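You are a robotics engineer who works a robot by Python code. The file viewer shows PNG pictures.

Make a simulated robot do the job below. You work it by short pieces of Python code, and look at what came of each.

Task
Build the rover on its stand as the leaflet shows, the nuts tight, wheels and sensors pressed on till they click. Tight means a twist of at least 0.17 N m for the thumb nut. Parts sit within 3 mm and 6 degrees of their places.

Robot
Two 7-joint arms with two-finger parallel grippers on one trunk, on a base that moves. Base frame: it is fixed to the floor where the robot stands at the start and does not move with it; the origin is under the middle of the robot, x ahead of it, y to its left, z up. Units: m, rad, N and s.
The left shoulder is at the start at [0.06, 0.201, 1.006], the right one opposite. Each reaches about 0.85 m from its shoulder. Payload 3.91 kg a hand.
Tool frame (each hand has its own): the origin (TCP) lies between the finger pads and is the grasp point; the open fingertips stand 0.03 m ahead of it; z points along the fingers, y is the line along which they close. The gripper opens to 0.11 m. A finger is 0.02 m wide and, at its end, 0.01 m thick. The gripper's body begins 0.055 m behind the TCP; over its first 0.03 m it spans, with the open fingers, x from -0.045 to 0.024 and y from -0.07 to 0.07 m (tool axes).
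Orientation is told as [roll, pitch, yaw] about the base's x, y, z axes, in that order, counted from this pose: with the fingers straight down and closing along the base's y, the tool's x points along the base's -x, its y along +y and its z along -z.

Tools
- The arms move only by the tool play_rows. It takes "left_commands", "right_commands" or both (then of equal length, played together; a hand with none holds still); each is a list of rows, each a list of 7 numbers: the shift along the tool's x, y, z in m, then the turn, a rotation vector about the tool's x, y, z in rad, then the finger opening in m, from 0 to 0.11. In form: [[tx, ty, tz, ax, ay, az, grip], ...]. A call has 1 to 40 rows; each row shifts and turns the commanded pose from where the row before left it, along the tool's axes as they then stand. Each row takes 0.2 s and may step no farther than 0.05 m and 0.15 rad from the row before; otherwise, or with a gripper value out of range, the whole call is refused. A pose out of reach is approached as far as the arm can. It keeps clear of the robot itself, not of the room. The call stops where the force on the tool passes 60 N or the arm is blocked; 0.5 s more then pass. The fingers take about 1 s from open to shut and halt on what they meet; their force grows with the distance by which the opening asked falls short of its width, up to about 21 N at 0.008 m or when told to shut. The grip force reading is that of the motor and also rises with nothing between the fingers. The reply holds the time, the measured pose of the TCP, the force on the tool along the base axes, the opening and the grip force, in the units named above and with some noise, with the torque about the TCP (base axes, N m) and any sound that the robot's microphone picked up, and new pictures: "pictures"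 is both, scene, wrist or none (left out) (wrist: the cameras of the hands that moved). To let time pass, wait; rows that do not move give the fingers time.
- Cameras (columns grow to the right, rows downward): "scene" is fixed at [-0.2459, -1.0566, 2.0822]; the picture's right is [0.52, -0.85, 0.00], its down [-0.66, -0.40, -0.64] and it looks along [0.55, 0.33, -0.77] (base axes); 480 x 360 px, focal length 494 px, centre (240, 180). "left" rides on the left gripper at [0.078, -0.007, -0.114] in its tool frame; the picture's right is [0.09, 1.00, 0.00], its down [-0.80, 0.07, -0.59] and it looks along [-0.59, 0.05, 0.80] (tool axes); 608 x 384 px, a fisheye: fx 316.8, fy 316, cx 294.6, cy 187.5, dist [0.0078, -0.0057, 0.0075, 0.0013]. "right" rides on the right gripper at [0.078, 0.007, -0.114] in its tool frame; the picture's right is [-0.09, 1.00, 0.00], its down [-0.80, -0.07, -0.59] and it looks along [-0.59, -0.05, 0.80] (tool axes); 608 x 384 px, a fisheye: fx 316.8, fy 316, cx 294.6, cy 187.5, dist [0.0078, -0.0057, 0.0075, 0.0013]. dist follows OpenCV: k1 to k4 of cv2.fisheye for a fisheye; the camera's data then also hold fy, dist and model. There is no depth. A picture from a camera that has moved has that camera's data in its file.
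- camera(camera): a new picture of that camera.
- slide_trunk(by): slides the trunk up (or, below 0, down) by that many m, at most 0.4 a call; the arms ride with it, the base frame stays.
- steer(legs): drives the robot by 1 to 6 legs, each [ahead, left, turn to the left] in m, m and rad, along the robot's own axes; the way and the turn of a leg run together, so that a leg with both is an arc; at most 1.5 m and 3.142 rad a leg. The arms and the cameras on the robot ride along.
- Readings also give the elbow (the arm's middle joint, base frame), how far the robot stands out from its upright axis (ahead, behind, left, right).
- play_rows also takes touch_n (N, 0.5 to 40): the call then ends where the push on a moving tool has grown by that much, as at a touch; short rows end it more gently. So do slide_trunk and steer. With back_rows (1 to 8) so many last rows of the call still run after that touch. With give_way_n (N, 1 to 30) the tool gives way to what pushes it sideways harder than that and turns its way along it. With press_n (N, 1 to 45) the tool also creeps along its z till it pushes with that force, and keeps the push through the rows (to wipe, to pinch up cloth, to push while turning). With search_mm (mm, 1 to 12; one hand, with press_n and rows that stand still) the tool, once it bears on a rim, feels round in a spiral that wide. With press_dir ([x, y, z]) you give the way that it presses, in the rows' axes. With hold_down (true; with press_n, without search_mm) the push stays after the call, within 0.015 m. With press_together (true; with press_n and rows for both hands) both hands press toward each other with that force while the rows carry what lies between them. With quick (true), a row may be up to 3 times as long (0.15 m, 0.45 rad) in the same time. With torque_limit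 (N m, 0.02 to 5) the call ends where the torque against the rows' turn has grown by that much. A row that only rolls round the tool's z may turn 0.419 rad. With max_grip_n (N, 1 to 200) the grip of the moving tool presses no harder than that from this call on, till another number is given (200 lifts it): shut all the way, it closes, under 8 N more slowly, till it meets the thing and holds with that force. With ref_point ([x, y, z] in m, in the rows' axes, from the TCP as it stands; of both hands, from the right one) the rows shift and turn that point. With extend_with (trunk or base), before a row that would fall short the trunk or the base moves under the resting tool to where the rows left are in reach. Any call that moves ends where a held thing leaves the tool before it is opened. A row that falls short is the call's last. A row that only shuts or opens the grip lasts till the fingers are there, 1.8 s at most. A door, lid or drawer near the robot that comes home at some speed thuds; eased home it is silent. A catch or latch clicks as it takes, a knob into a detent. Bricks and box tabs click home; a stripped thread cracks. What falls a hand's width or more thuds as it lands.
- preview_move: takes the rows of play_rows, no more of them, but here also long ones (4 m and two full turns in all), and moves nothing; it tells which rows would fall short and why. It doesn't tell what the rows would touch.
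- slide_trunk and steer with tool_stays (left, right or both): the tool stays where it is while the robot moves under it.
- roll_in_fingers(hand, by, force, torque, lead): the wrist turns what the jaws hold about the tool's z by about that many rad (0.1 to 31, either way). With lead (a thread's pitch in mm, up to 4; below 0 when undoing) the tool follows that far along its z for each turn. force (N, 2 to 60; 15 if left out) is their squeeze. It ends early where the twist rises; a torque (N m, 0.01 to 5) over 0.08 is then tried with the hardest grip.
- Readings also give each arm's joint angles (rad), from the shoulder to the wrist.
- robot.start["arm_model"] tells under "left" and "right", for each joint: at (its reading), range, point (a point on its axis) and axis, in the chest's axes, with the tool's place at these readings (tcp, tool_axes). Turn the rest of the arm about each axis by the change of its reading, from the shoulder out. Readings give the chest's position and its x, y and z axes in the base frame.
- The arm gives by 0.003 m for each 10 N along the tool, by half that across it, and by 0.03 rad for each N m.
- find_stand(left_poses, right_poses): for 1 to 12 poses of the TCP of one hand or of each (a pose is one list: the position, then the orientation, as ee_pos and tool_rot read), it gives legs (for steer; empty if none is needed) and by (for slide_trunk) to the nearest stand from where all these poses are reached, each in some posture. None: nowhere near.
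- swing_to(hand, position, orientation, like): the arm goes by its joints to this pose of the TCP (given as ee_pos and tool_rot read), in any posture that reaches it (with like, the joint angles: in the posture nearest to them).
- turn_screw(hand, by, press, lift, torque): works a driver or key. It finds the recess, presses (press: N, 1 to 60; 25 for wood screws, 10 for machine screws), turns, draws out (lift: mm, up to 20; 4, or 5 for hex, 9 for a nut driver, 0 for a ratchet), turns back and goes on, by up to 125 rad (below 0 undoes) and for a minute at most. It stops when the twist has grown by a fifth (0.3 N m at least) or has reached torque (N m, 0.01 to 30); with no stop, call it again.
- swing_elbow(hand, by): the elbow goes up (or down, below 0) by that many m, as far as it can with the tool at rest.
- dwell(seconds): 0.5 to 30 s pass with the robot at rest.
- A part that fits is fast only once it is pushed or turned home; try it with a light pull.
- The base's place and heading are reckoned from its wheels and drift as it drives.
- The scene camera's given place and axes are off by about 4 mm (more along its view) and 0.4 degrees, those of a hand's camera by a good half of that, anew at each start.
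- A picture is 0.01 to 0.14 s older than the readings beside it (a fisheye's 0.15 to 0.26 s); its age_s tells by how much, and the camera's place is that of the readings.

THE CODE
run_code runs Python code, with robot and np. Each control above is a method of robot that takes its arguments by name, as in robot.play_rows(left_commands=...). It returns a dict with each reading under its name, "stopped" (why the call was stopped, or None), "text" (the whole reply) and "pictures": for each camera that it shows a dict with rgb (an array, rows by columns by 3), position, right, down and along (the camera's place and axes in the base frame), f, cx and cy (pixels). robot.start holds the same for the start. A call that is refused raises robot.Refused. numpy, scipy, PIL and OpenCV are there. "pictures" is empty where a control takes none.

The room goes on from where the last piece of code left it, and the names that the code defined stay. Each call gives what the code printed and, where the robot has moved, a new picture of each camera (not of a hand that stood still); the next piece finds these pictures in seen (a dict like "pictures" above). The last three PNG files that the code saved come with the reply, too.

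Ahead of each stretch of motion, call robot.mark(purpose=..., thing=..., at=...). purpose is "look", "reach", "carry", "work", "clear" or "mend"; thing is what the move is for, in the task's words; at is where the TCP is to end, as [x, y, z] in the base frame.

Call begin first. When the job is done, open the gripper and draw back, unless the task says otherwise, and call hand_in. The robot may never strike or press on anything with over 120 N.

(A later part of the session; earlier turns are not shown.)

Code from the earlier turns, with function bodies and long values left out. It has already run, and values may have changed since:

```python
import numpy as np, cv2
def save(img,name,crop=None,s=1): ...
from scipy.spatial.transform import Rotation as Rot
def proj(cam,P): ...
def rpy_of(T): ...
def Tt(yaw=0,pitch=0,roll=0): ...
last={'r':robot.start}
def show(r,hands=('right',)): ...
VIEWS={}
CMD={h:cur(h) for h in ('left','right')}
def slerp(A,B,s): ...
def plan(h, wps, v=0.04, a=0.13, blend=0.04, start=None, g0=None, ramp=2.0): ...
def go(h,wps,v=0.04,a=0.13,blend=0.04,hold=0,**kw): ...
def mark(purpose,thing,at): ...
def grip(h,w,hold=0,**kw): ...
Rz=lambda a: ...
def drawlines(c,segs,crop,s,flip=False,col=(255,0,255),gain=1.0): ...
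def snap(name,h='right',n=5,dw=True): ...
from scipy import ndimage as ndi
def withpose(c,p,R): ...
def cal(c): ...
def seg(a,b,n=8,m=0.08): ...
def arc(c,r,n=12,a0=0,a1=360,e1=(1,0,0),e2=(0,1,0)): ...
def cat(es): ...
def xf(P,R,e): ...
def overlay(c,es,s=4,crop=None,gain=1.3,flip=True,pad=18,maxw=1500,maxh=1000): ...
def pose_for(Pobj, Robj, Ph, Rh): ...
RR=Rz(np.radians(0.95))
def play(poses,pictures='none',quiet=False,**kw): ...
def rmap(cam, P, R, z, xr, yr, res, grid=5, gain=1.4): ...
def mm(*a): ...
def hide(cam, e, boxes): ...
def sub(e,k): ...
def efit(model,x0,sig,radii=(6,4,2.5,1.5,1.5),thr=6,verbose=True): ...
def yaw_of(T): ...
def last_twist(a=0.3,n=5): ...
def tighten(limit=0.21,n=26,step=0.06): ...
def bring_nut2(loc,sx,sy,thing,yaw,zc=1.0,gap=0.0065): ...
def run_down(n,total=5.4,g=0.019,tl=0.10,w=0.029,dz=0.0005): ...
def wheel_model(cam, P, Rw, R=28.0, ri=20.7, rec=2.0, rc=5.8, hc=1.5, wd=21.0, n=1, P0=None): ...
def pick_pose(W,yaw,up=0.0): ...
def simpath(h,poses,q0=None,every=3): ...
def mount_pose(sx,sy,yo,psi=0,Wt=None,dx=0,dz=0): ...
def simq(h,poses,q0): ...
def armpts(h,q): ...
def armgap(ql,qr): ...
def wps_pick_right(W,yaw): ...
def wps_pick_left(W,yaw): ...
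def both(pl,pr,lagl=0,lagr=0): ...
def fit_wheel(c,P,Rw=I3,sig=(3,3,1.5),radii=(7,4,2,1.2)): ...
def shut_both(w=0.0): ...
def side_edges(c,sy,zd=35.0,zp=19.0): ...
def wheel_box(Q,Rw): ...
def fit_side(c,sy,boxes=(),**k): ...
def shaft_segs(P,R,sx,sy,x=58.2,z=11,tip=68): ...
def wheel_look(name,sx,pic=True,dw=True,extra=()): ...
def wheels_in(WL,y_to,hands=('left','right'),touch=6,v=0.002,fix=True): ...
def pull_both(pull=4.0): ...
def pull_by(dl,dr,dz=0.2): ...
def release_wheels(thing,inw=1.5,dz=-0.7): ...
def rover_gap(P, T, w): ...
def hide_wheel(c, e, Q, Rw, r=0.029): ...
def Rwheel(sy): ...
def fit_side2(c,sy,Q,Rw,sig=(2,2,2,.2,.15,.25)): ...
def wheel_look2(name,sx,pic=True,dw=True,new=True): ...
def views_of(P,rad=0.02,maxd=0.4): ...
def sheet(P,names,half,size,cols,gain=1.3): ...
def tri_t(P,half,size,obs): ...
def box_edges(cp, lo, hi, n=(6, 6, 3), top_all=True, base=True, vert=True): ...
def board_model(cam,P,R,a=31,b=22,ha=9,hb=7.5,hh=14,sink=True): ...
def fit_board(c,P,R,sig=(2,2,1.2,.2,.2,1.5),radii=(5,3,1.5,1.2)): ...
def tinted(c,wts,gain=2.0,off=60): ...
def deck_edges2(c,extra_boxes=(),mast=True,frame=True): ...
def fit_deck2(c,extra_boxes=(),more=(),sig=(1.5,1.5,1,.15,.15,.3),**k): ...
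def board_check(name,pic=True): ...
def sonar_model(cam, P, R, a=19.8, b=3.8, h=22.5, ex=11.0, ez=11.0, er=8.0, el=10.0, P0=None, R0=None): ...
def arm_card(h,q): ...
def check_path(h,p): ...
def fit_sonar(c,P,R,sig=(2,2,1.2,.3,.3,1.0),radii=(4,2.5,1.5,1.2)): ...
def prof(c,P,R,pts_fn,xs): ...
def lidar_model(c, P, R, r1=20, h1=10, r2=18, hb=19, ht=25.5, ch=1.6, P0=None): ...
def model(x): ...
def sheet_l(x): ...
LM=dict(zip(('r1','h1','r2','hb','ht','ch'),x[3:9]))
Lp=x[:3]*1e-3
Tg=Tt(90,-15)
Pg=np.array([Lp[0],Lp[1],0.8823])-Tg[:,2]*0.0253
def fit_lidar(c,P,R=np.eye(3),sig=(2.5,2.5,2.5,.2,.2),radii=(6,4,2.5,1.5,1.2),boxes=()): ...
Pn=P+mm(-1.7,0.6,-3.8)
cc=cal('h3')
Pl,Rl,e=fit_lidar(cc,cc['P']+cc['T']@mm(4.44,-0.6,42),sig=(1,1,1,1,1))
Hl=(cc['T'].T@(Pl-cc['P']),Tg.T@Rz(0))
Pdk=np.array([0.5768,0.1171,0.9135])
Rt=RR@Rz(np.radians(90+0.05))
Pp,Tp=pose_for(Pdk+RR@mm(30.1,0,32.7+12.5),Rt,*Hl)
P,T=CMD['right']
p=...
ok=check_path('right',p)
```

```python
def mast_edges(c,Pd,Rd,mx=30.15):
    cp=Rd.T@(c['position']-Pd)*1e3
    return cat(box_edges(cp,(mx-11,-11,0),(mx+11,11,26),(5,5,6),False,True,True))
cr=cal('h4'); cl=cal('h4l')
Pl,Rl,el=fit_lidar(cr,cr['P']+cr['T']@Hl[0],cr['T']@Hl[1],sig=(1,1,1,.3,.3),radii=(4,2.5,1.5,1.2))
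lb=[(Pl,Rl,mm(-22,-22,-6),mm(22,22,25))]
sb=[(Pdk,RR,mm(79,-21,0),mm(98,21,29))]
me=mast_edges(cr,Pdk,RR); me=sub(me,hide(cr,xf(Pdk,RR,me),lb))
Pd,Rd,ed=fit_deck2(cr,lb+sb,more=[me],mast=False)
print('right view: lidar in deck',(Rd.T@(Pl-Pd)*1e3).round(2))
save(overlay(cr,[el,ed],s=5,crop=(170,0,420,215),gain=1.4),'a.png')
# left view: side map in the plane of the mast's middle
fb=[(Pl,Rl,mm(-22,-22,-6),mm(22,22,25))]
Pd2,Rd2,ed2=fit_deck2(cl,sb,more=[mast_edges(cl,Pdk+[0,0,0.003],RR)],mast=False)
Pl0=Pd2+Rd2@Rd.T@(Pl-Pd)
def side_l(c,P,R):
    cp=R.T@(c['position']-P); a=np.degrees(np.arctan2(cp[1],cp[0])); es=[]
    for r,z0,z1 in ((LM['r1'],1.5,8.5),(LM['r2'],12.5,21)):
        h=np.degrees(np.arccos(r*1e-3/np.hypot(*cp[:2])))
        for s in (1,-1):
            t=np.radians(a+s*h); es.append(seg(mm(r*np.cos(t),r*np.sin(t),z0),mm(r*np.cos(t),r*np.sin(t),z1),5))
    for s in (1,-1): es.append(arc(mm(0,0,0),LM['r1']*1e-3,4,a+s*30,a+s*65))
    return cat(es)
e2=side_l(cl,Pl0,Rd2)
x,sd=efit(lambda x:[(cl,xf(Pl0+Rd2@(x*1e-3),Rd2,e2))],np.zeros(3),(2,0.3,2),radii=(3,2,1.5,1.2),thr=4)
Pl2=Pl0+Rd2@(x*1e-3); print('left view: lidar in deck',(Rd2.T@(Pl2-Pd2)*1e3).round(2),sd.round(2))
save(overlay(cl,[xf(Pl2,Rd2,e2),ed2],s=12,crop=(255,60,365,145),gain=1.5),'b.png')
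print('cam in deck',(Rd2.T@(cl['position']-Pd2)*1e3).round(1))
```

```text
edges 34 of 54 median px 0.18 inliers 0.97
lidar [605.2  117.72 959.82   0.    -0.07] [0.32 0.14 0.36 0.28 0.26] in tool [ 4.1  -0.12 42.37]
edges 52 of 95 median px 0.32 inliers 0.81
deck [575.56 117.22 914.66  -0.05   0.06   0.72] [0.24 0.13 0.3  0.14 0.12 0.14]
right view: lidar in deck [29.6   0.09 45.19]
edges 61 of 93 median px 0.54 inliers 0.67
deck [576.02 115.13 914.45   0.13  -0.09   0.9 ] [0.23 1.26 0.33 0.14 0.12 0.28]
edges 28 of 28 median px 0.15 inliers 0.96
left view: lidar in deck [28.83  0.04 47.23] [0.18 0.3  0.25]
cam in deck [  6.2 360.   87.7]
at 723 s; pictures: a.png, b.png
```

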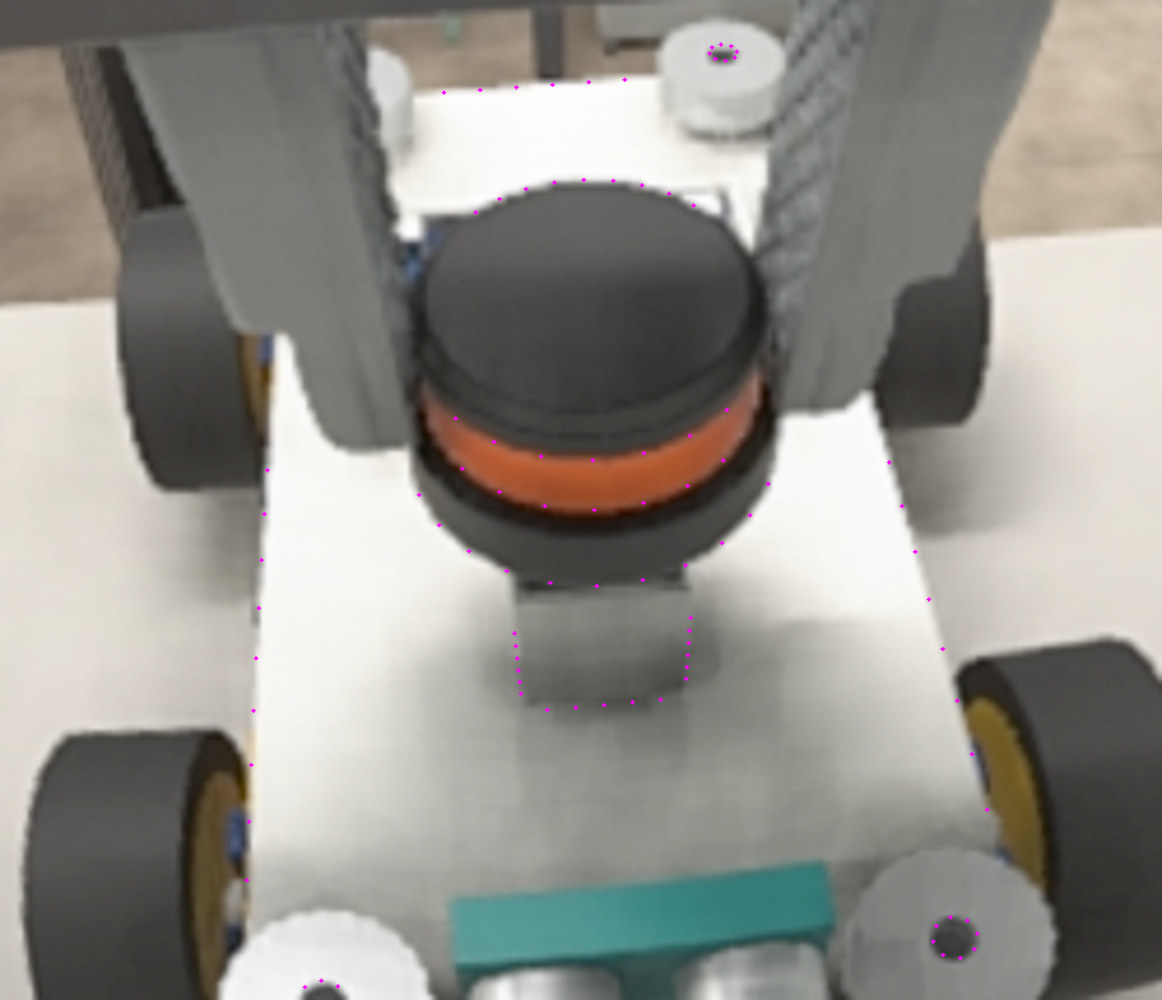

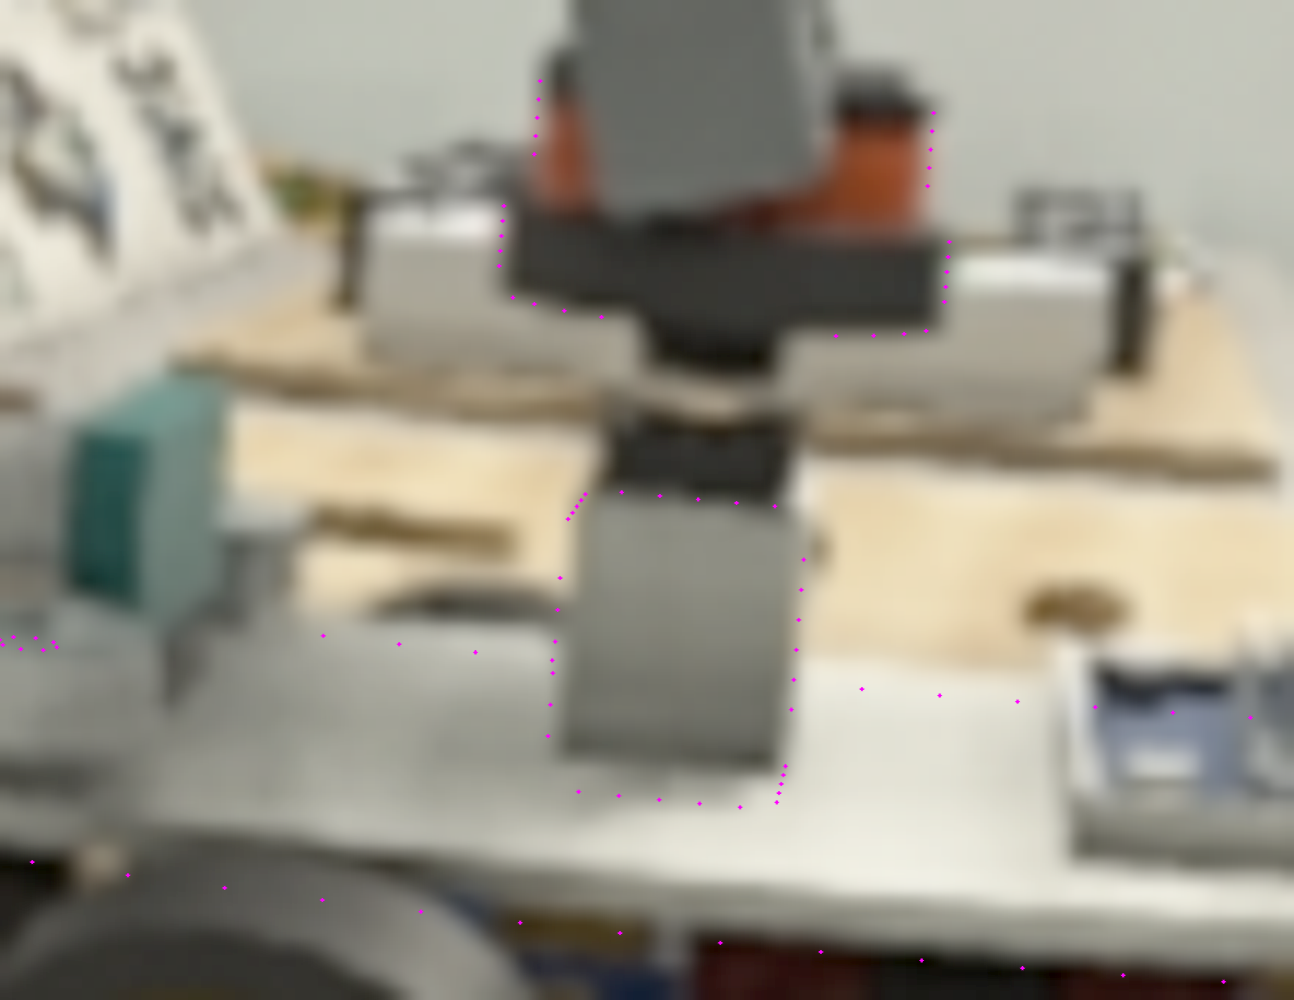

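```python
Pd3=Pd2+[0,0.002,0.0022]
def side_prof(c,z,y=0.0,xr=(0,60)):
    xs=np.arange(xr[0],xr[1],0.1); g=c['rgb'].astype(np.float32).mean(2); out=0
    for dz in (-1,-0.5,0,0.5,1):
        pts=Pd3+(Rd2@np.c_[xs,np.full_like(xs,y),np.full_like(xs,z+dz)].T*1e-3).T; uv=proj(c,pts).astype(np.float32)
        out=out+cv2.remap(g,uv[:,0][None],uv[:,1][None],cv2.INTER_CUBIC)[0]/5
    d=ndi.gaussian_filter1d(out,3,order=1); return xs,out,d
for name,z,w in (('band',59,19),('base',49,21.5),('peg',41,7),('socket',28.5,9.3),('mast',19,11),('mast',12,11)):
    xs,o,d=side_prof(cl,z); m1=np.abs(xs-(29.7-w))<3; m2=np.abs(xs-(29.7+w))<3
    a=xs[m1][np.argmin(d[m1])]; b=xs[m2][np.argmax(d[m2])]; print(name,z,round(a,2),round(b,2),'mid',round((a+b)/2,2),'width',round(b-a,2))
Rv=np.c_[[-1,0,0],[0,0,1],[0,1,0]].astype(float)
save(rmap(cl,Pd3,Rd2@Rv,0,(-60,0),(-5,75),0.08,gain=1.8),'a.png')
```

```text
band 59 10.1 46.6 mid 28.35 width 36.5
base 49 7.2 50.2 mid 28.7 width 43.0
peg 41 22.4 36.1 mid 29.25 width 13.7
socket 28.5 20.2 39.5 mid 29.85 width 19.3
mast 19 18.7 41.1 mid 29.9 width 22.4
mast 12 18.7 43.0 mid 30.85 width 24.3
at 723 s; pictures: a.png
```

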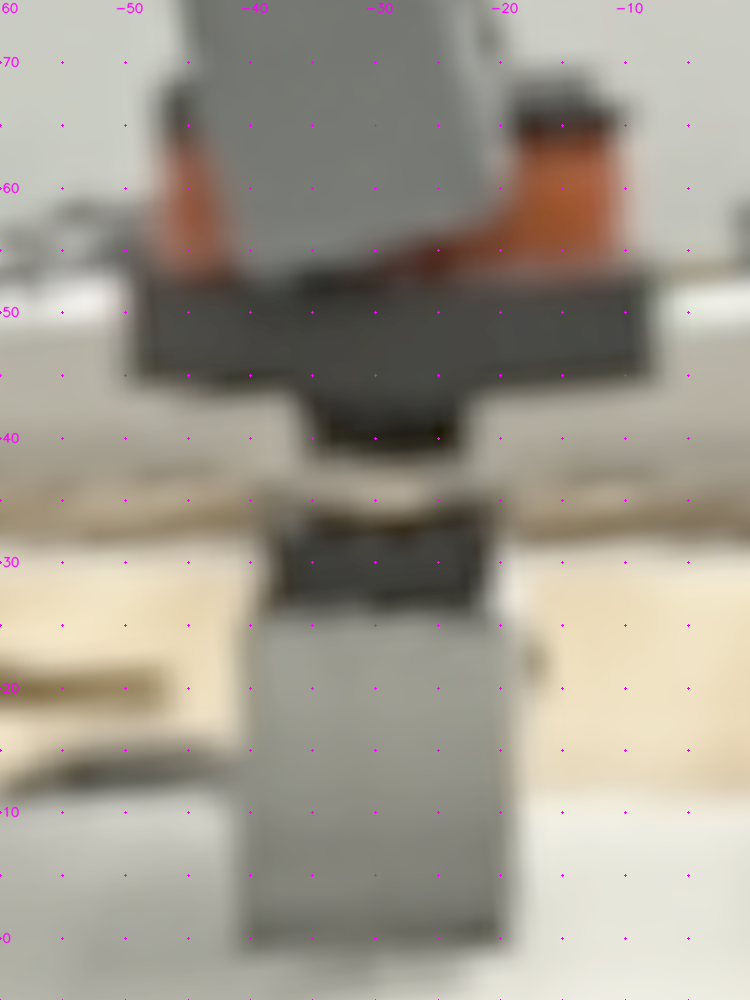

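```python
c=VIEWS['h4']; print(CMD['right'][0],c['P'],cr['P'])
P,T=CMD['right']; Pn=P+RR@mm(0.7,-0.05,0)
mark('work','the lidar',c['P']-[0,0,0.0125])
r=go('right',[(Pn+[0,0,-0.003],T),(Pn+[0,0,-0.0155],T)],v=0.003,blend=0.0008,touch_n=8)
c=snap('h5'); show(last['r']); cl=snap('h5l','left',dw=False)
cl=cal('h5l'); cl=withpose(cl,*[None]*0) if False else cl
old=cal('h4l'); tmp=dict(old); tmp['rgb']=cl['rgb']; tmp.pop('f32',None)
save(np.hstack([rmap(old,Pd3,Rd2@Rv,0,(-60,0),(-5,75),0.08,gain=1.8),rmap(tmp,Pd3,Rd2@Rv,0,(-60,0),(-5,75),0.08,gain=1.8)]),'a.png')
```

```text
[0.6132 0.1175 1.0013] [0.612  0.1173 1.0017] [0.612  0.1175 1.0018]
right aim [0.6139 0.1175 0.9858] err mm [-0.6 -0.1  5.9] deg [-0.06  0.13 -0.43]
STOPPED: stopped in row 7 (right hand): the force on the tool changed by as much as was asked; the commanded pose now lies on the row's line, as far along as the tool got
right P [0.6133 0.1173 0.9917] rpy [   0.   -15.1 -179.5] F [-1.7  0.5  0. ] M [0.02 0.04 0.02] w 0.0378 g 20.8 q [-0.16  0.66 -0.08  1.58 -0.15  1.15 -2.4 ]
t 725.0 ["right joints allow a turn about the tool's z of: [6.283, -1.222]", 'heard: snap', "stopped in row 7 (right hand): the force on the tool changed by as much as was asked; the commanded pose now lies on the row's line, as far along as the tool got"]
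right P [0.6132 0.1174 0.9917] rpy [   0.1  -15.1 -179.5] F [-2.6 -0.7 -0.2] M [ 0.02  0.03 -0.02] w 0.0378 g 20.5 q [-0.16  0.66 -0.08  1.58 -0.15  1.15 -2.4 ]
t 725.5 []
at 725 s; pictures: scene, right, a.png
```

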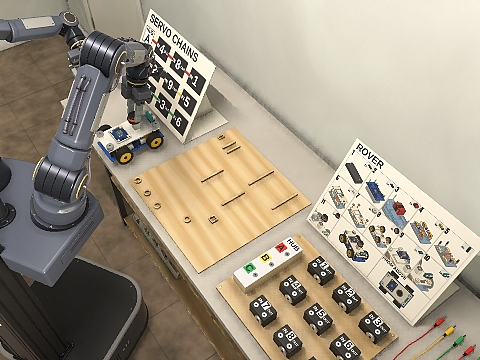

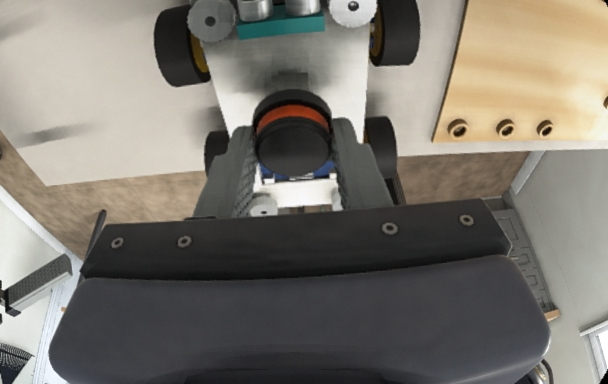

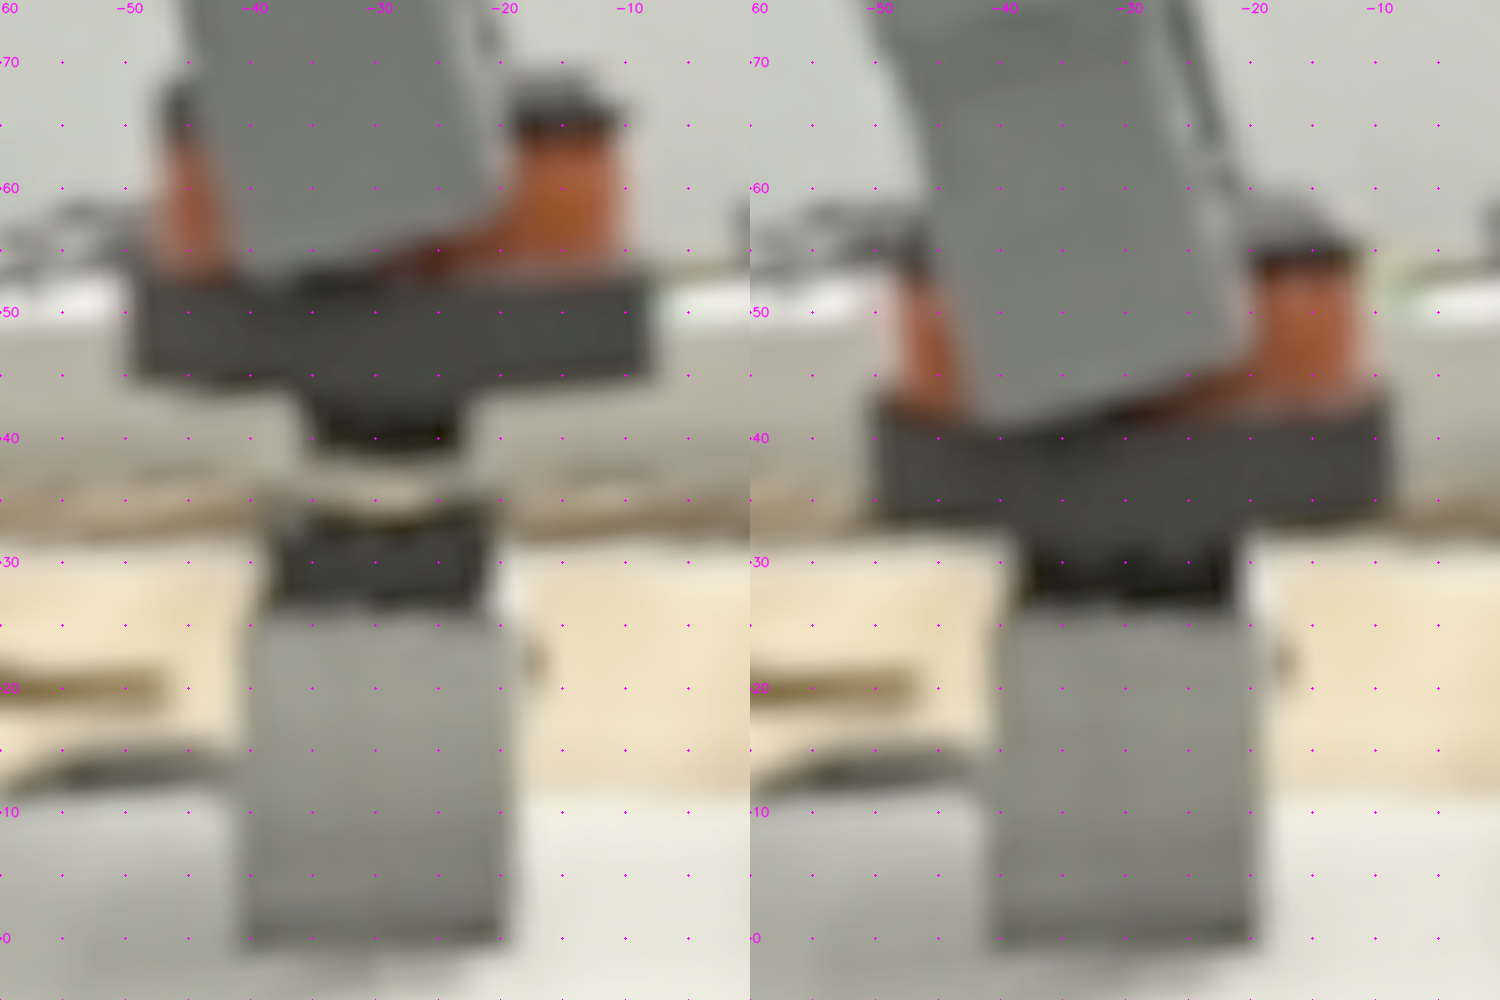

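```python
P,T=CMD['right']; print(P)
Pq=P+[-0.0003,0,0.0012]
mark('work','the lidar',Pq)
r=play({'right':[(P+0.5*(Pq-P),T,0.0),(Pq,T,0.0),(Pq,T,0.0),(Pq,T,0.0),(Pq,T,0.0)]})
c=snap('h6',dw=False); cl=snap('h6l','left',dw=False)
tmp2=dict(old); tmp2['rgb']=cl['rgb']; tmp2.pop('f32',None)
save(np.hstack([rmap(tmp,Pd3,Rd2@Rv,0,(-60,0),(-5,75),0.08,gain=1.8),rmap(tmp2,Pd3,Rd2@Rv,0,(-60,0),(-5,75),0.08,gain=1.8)]),'a.png')
```

```text
[0.6139 0.1175 0.9917]
right aim [0.6136 0.1175 0.9929] err mm [-0.3 -0.1 -1.2] deg [-0.17  0.13 -0.4 ]
right P [0.6133 0.1173 0.9917] rpy [   0.1  -15.1 -179.5] F [-1.6  0.2 -0.8] M [-0.01  0.02 -0.02] w 0.0378 g 21.2 q [-0.16  0.66 -0.08  1.58 -0.15  1.15 -2.4 ]
t 726.5 ["right joints allow a turn about the tool's z of: [6.283, -1.222]"]
at 727 s; pictures: scene, a.png
```

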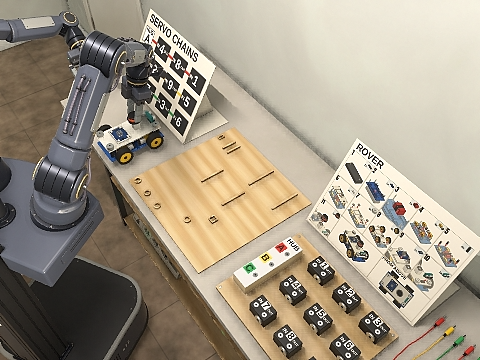

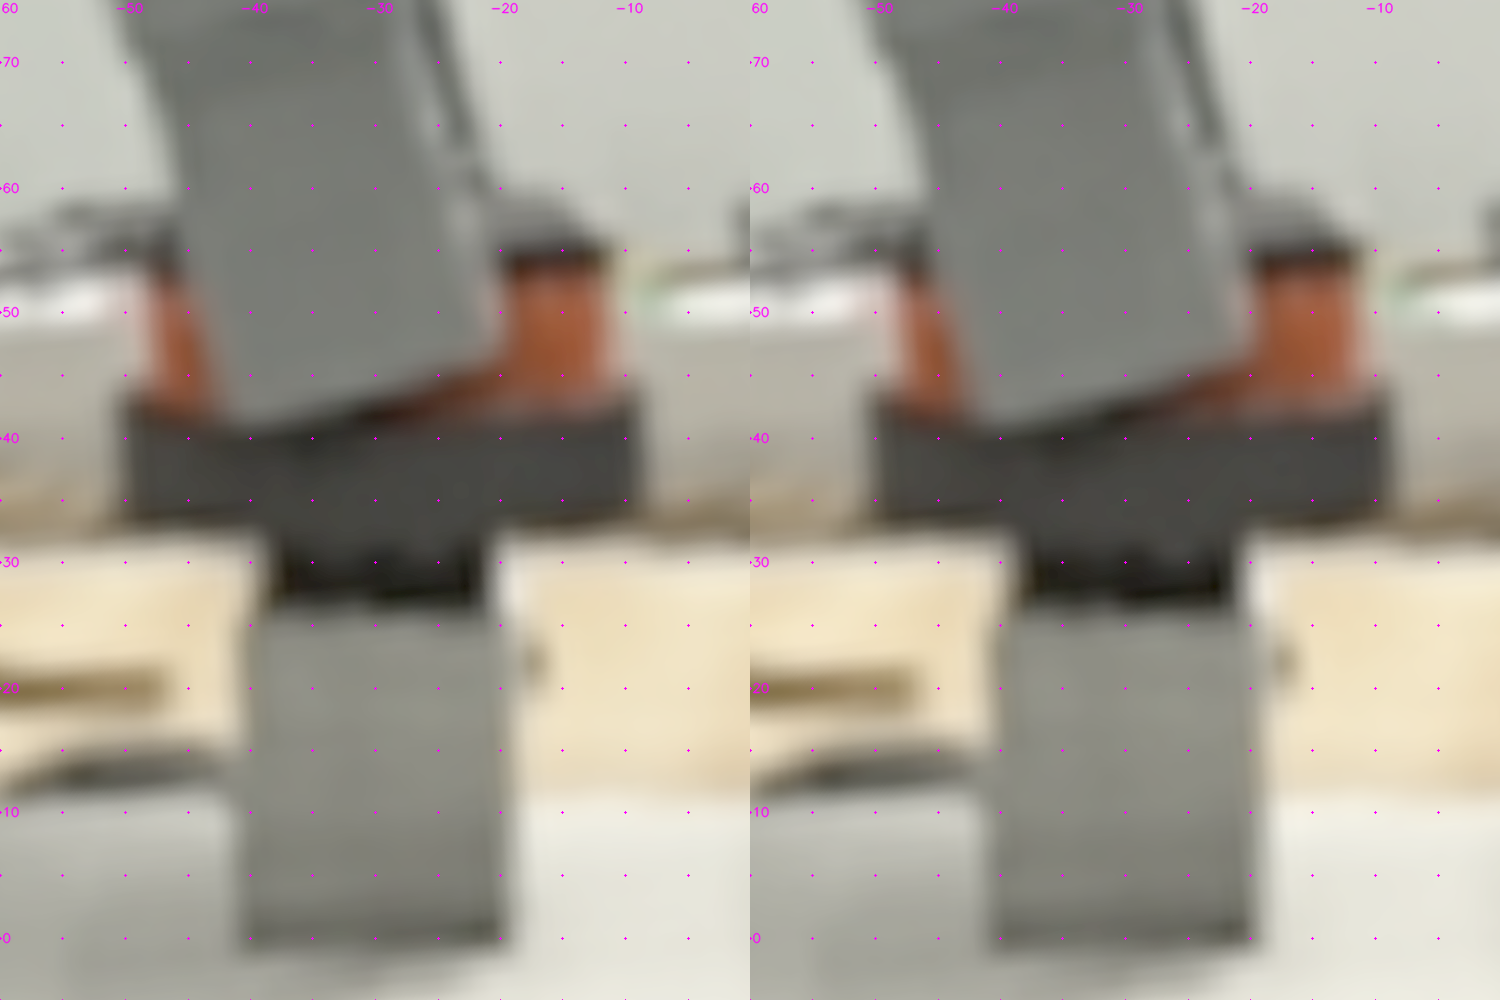

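```python
P,T=CMD['right']; Pq=P+[0,0,0.001]
mark('work','the lidar',Pq)
r=play({'right':[(Pq,T,0.0)]*4})
c=snap('h7',dw=False); cl=snap('h7l','left',dw=False)
tmp2=dict(old); tmp2['rgb']=cl['rgb']; tmp2.pop('f32',None)
save(np.hstack([rmap(tmp,Pd3,Rd2@Rv,0,(-60,0),(-5,75),0.08,gain=1.8),rmap(tmp2,Pd3,Rd2@Rv,0,(-60,0),(-5,75),0.08,gain=1.8)]),'a.png')
```

```text
right aim [0.6135 0.1174 0.993 ] err mm [-0.3 -0.2 -1.2] deg [-0.02  0.05 -0.36]
right P [0.6132 0.1172 0.9918] rpy [   0.   -15.  -179.5] F [-0.7  1.1 -6.6] M [ 0.1  -0.03 -0.03] w 0.0378 g 21.4 q [-0.16  0.66 -0.08  1.59 -0.15  1.15 -2.4 ]
t 727.4 ["right joints allow a turn about the tool's z of: [6.283, -1.222]"]
at 727 s; pictures: scene, a.png
```

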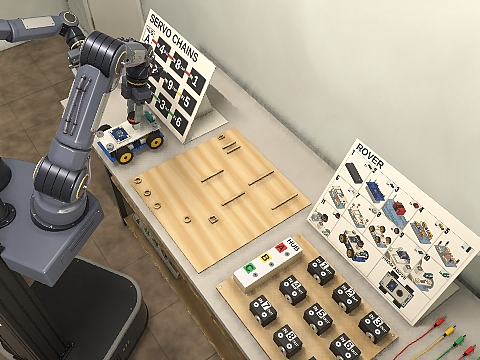

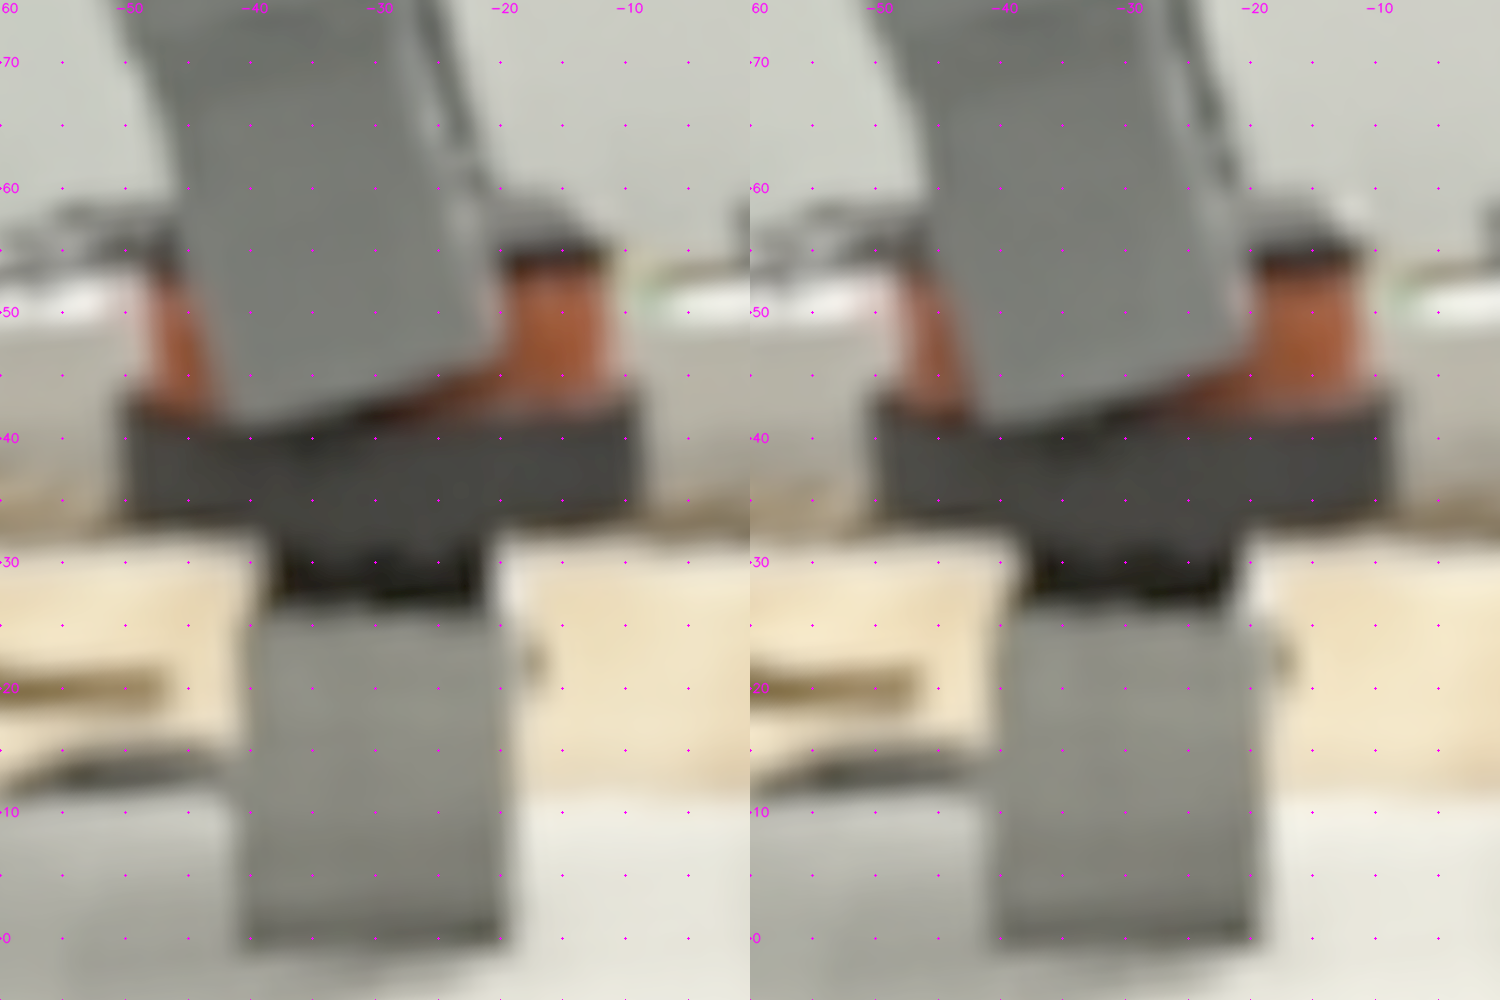

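```python
P,T=CMD['right']; Pe=np.array([0.57,-0.02,1.11]); Te=Tt(95,-15)
P1=P+[0,0,-0.0015]
p=plan('right',[(P1+[0,0,0.07],T,0.07),(Pe,Te,0.10)],v=0.04,blend=0.04,start=(P1,T),g0=0.055)
ok=check_path('right',[(P1,T,0.0),(P1,T,0.055)]+p)
if ok:
    mark('clear','the lidar',Pe)
    r=play({'right':[(P1,T,0.0),(P1,T,0.055)]})
    if not r['stopped']:
        r=play({'right':p})
    c=snap('z1'); cl=snap('z1l','left',dw=False)
    save(drawlines(c,[],(130,0,470,215),4.4,True,gain=1.4),'a.png')
    save(drawlines(cl,[],(170,0,410,140),6,True,gain=1.5),'b.png')
```

```text
rows 17 margin 0.59 err 0.0 end q [-0.2  -0.05 -0.28  1.99 -0.13  1.08 -1.16] hand-card 0.087 arm-card 0.14
every row is in reach
right aim [0.6135 0.1174 0.9915] err mm [ 0.6  1.  -0.1] deg [-0.03  0.05  0.15]
right P [0.6142 0.1185 0.9914] rpy [   0.   -15.  -178.9] F [ 0.2 -0.3 -0.4] M [ 0.   -0.01 -0.01] w 0.0547 g 0.0 q [-0.16  0.66 -0.08  1.58 -0.16  1.15 -2.41]
t 728.3 ["right joints allow a turn about the tool's z of: [6.283, -1.222]"]
right aim [ 0.57 -0.02  1.11] err mm [ 0.9 -0.4  0. ] deg [-0.06  0.11 -0.26]
right P [ 0.5709 -0.0204  1.11  ] rpy [  0.1 -15.   94.7] F [ 0.3 -0.1 -0.3] M [-0.01 -0.    0.03] w 0.1 g 0.0 q [-0.18 -0.05 -0.26  2.   -0.13  1.08 -1.15]
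t 732.4 ["right joints allow a turn about the tool's z of: [4.189, -1.745]"]
at 733 s; pictures: scene, right, a.png, b.png
```

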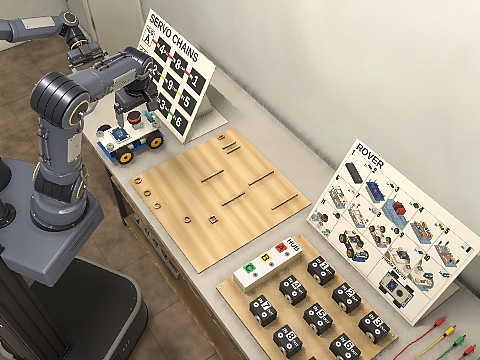

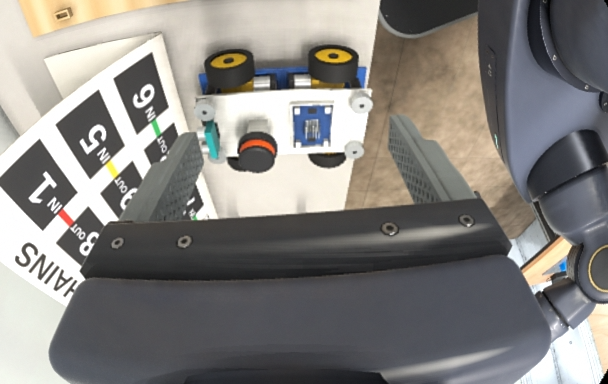

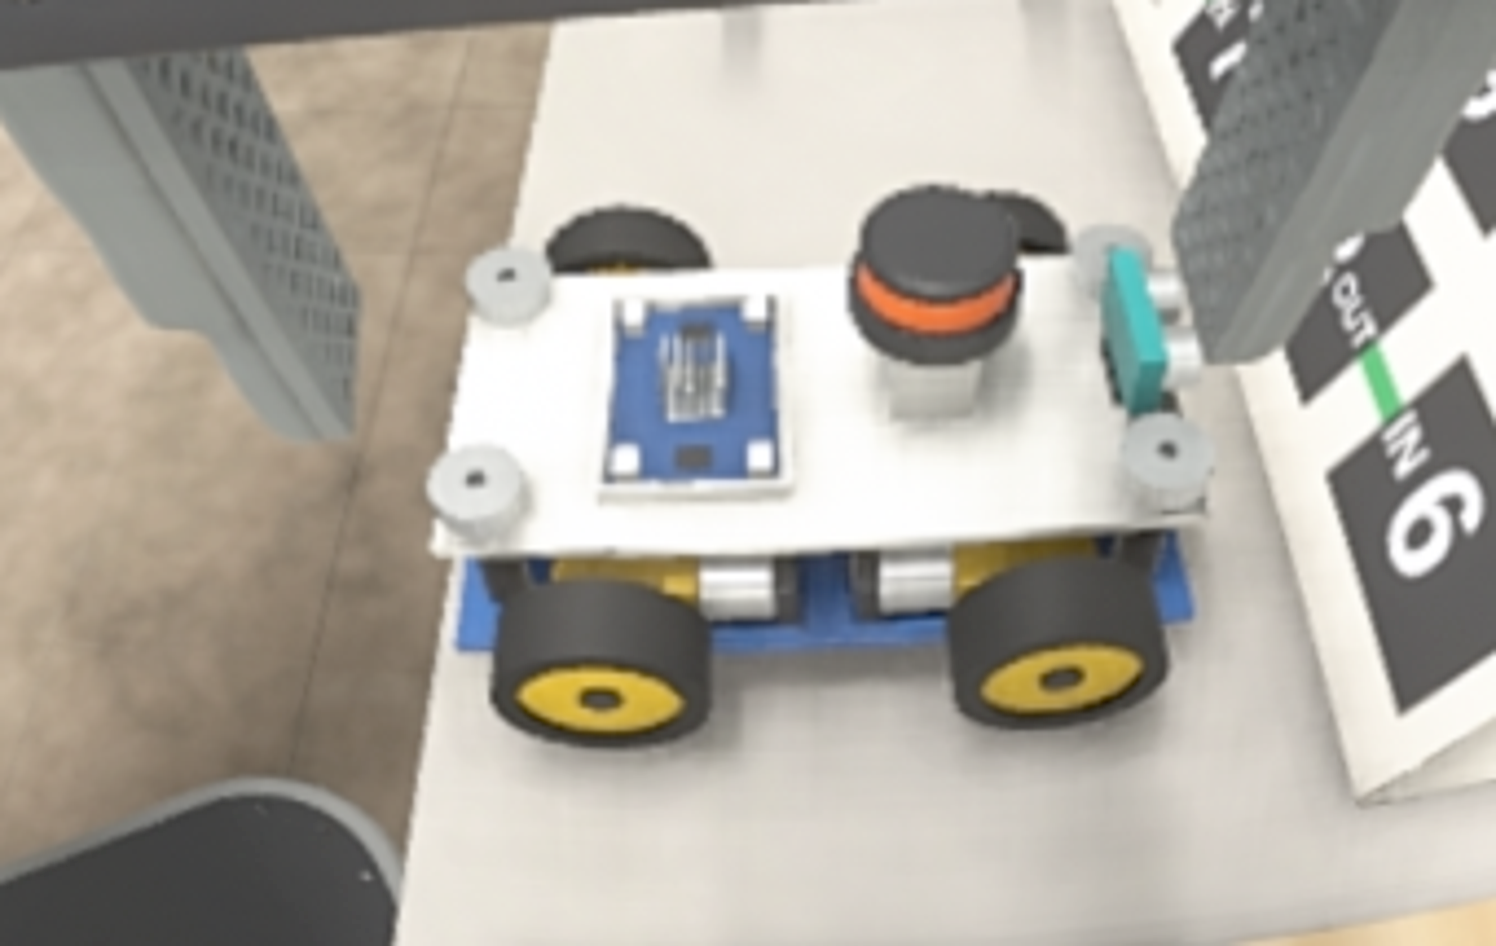

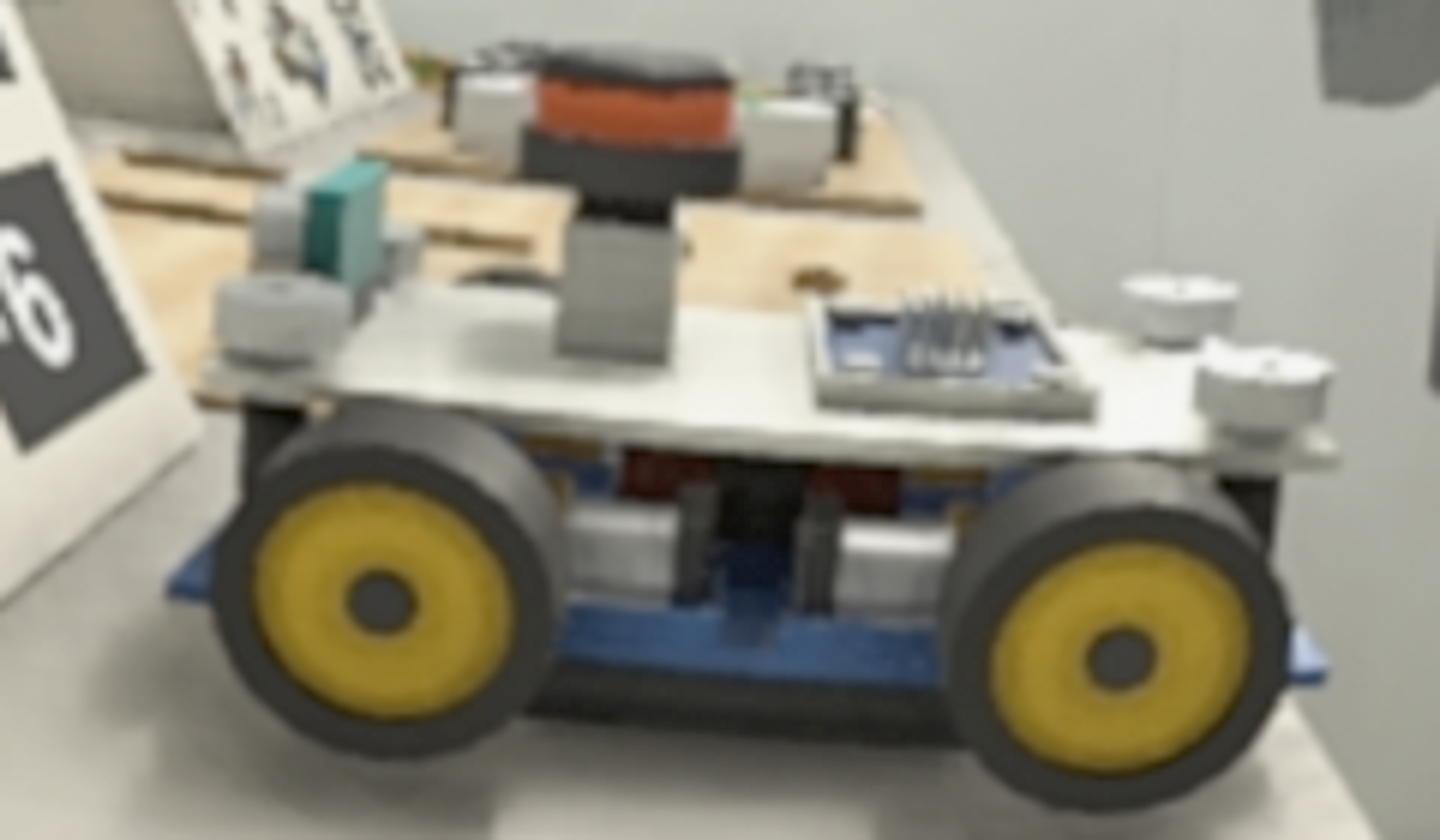

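```python
s0=robot.start['pictures']['scene']['rgb']; s1=np.mean([robot.camera(camera='scene')['pictures']['scene']['rgb'].astype(float) for _ in range(4)],0).astype(np.uint8)
save(np.hstack([s0,s1]),'a.png',s=1.6)
print([k for k in VIEWS][:30])
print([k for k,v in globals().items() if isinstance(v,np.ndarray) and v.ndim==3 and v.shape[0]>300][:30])
cz=cal('z1'); Pd,Rd,ed=fit_deck2(cz,[(Pdk,RR,mm(8,-22,33),mm(52,22,58)),(Pdk,RR,mm(79,-21,0),mm(98,21,29))],mast=False)
Pl,Rl,el=fit_lidar(cz,Pd+Rd@mm(30,0,33.5),sig=(1.5,1.5,1.5,1,1),radii=(3,2,1.5,1.2))
Ps,Rs,es=fit_sonar(cz,Pd+Rd@mm(84,0,29),Rd,sig=(1.5,1.5,1.5,1,1,1),radii=(3,2,1.5,1.2))
print('lidar in deck',(Rd.T@(Pl-Pd)*1e3).round(1),'sonar in deck',(Rd.T@(Ps-Pd)*1e3).round(1),np.degrees(Rot.from_matrix(Rd.T@Rs).as_rotvec()).round(1))
save(overlay(cz,[ed,el,es],s=7,gain=1.2),'b.png')
```

```text
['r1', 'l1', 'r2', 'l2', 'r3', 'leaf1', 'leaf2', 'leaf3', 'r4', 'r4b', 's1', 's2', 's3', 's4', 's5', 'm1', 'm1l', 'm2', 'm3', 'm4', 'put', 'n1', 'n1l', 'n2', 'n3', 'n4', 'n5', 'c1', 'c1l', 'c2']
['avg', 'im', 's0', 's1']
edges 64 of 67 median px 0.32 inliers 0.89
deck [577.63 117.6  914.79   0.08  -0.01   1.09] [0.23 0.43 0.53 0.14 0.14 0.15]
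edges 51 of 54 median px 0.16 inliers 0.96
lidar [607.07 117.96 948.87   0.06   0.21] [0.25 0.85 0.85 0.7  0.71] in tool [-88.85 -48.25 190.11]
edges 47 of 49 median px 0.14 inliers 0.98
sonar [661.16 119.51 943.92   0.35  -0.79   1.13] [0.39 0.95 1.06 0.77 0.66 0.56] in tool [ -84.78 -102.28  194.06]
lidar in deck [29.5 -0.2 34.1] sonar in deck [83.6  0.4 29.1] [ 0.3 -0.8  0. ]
at 733 s; pictures: a.png, b.png
```

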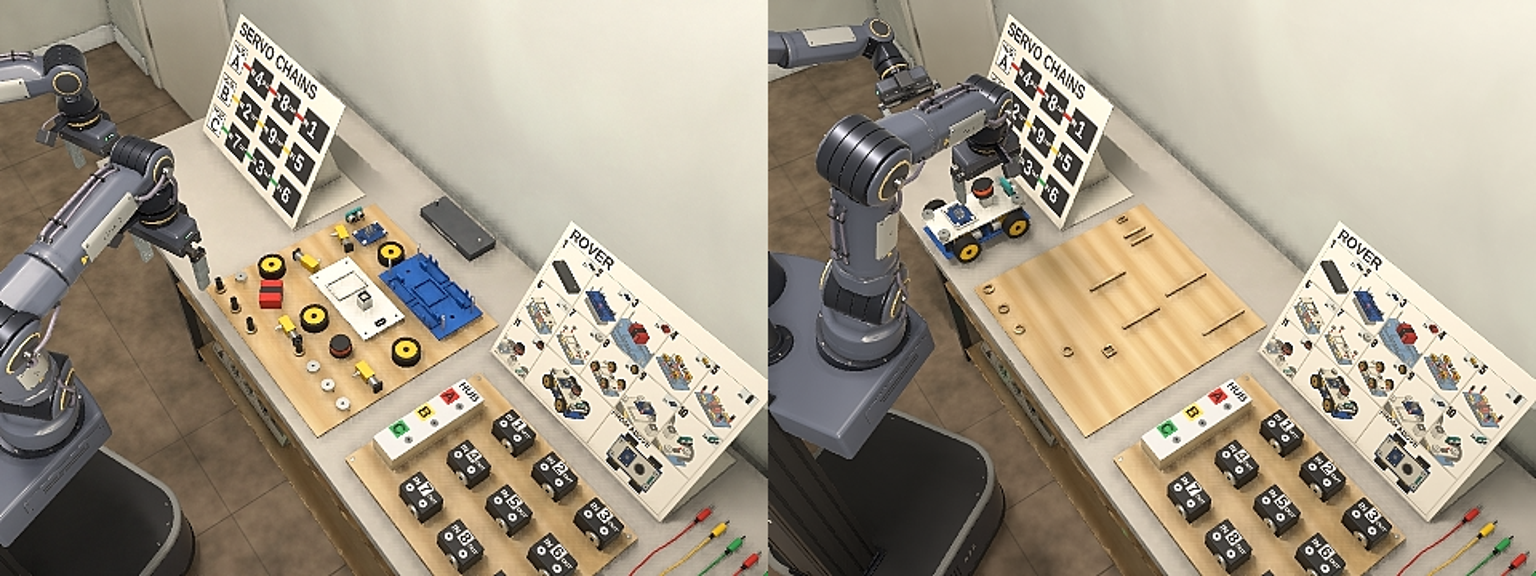

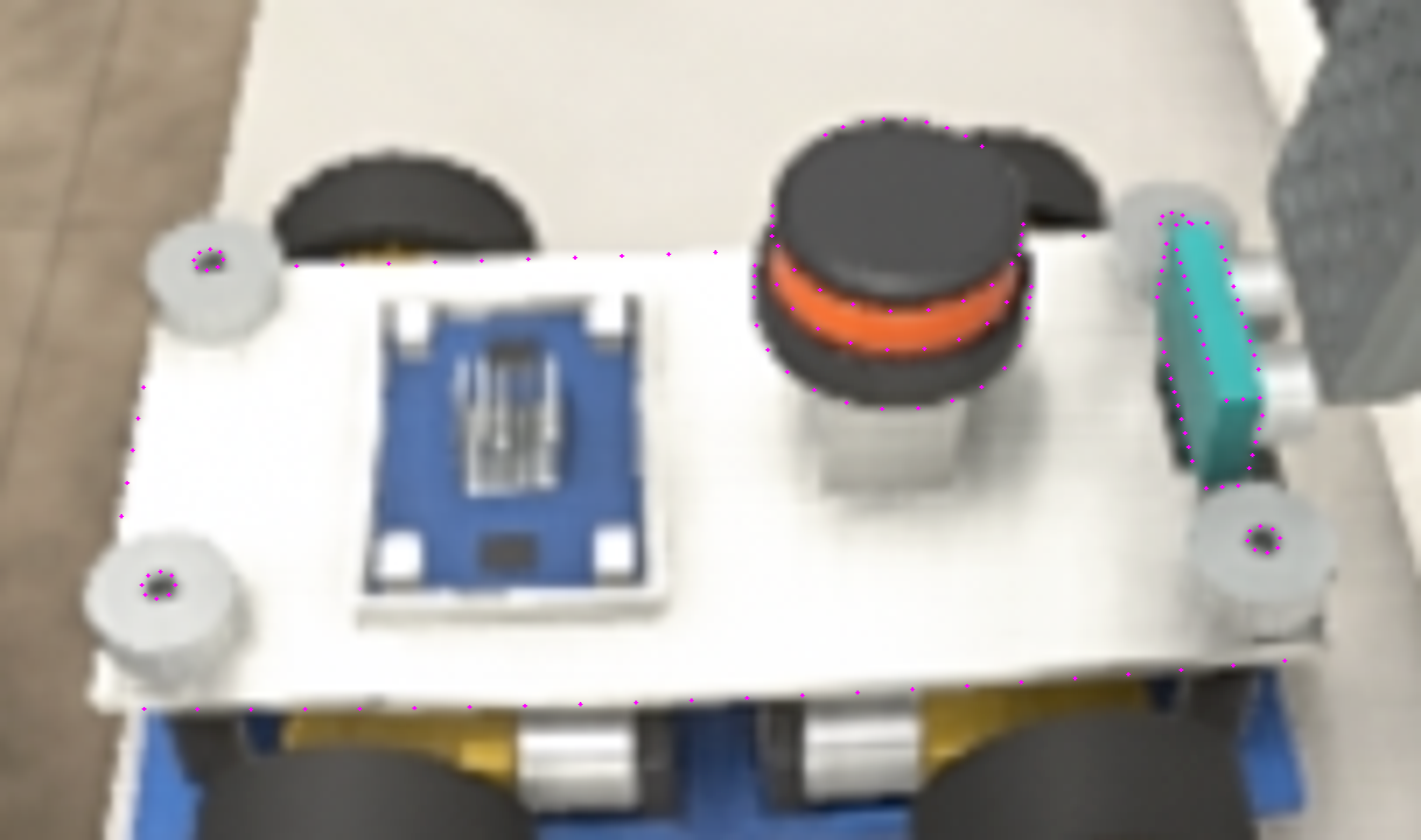

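```python
for k,n in (('leaf1','a.png'),('leaf2','b.png'),('leaf3','c.png')):
    v=VIEWS[k]; save(v['rgb'][::-1,::-1],n,s=2.4)
```

```text
at 733 s; pictures: a.png, b.png, c.png
```

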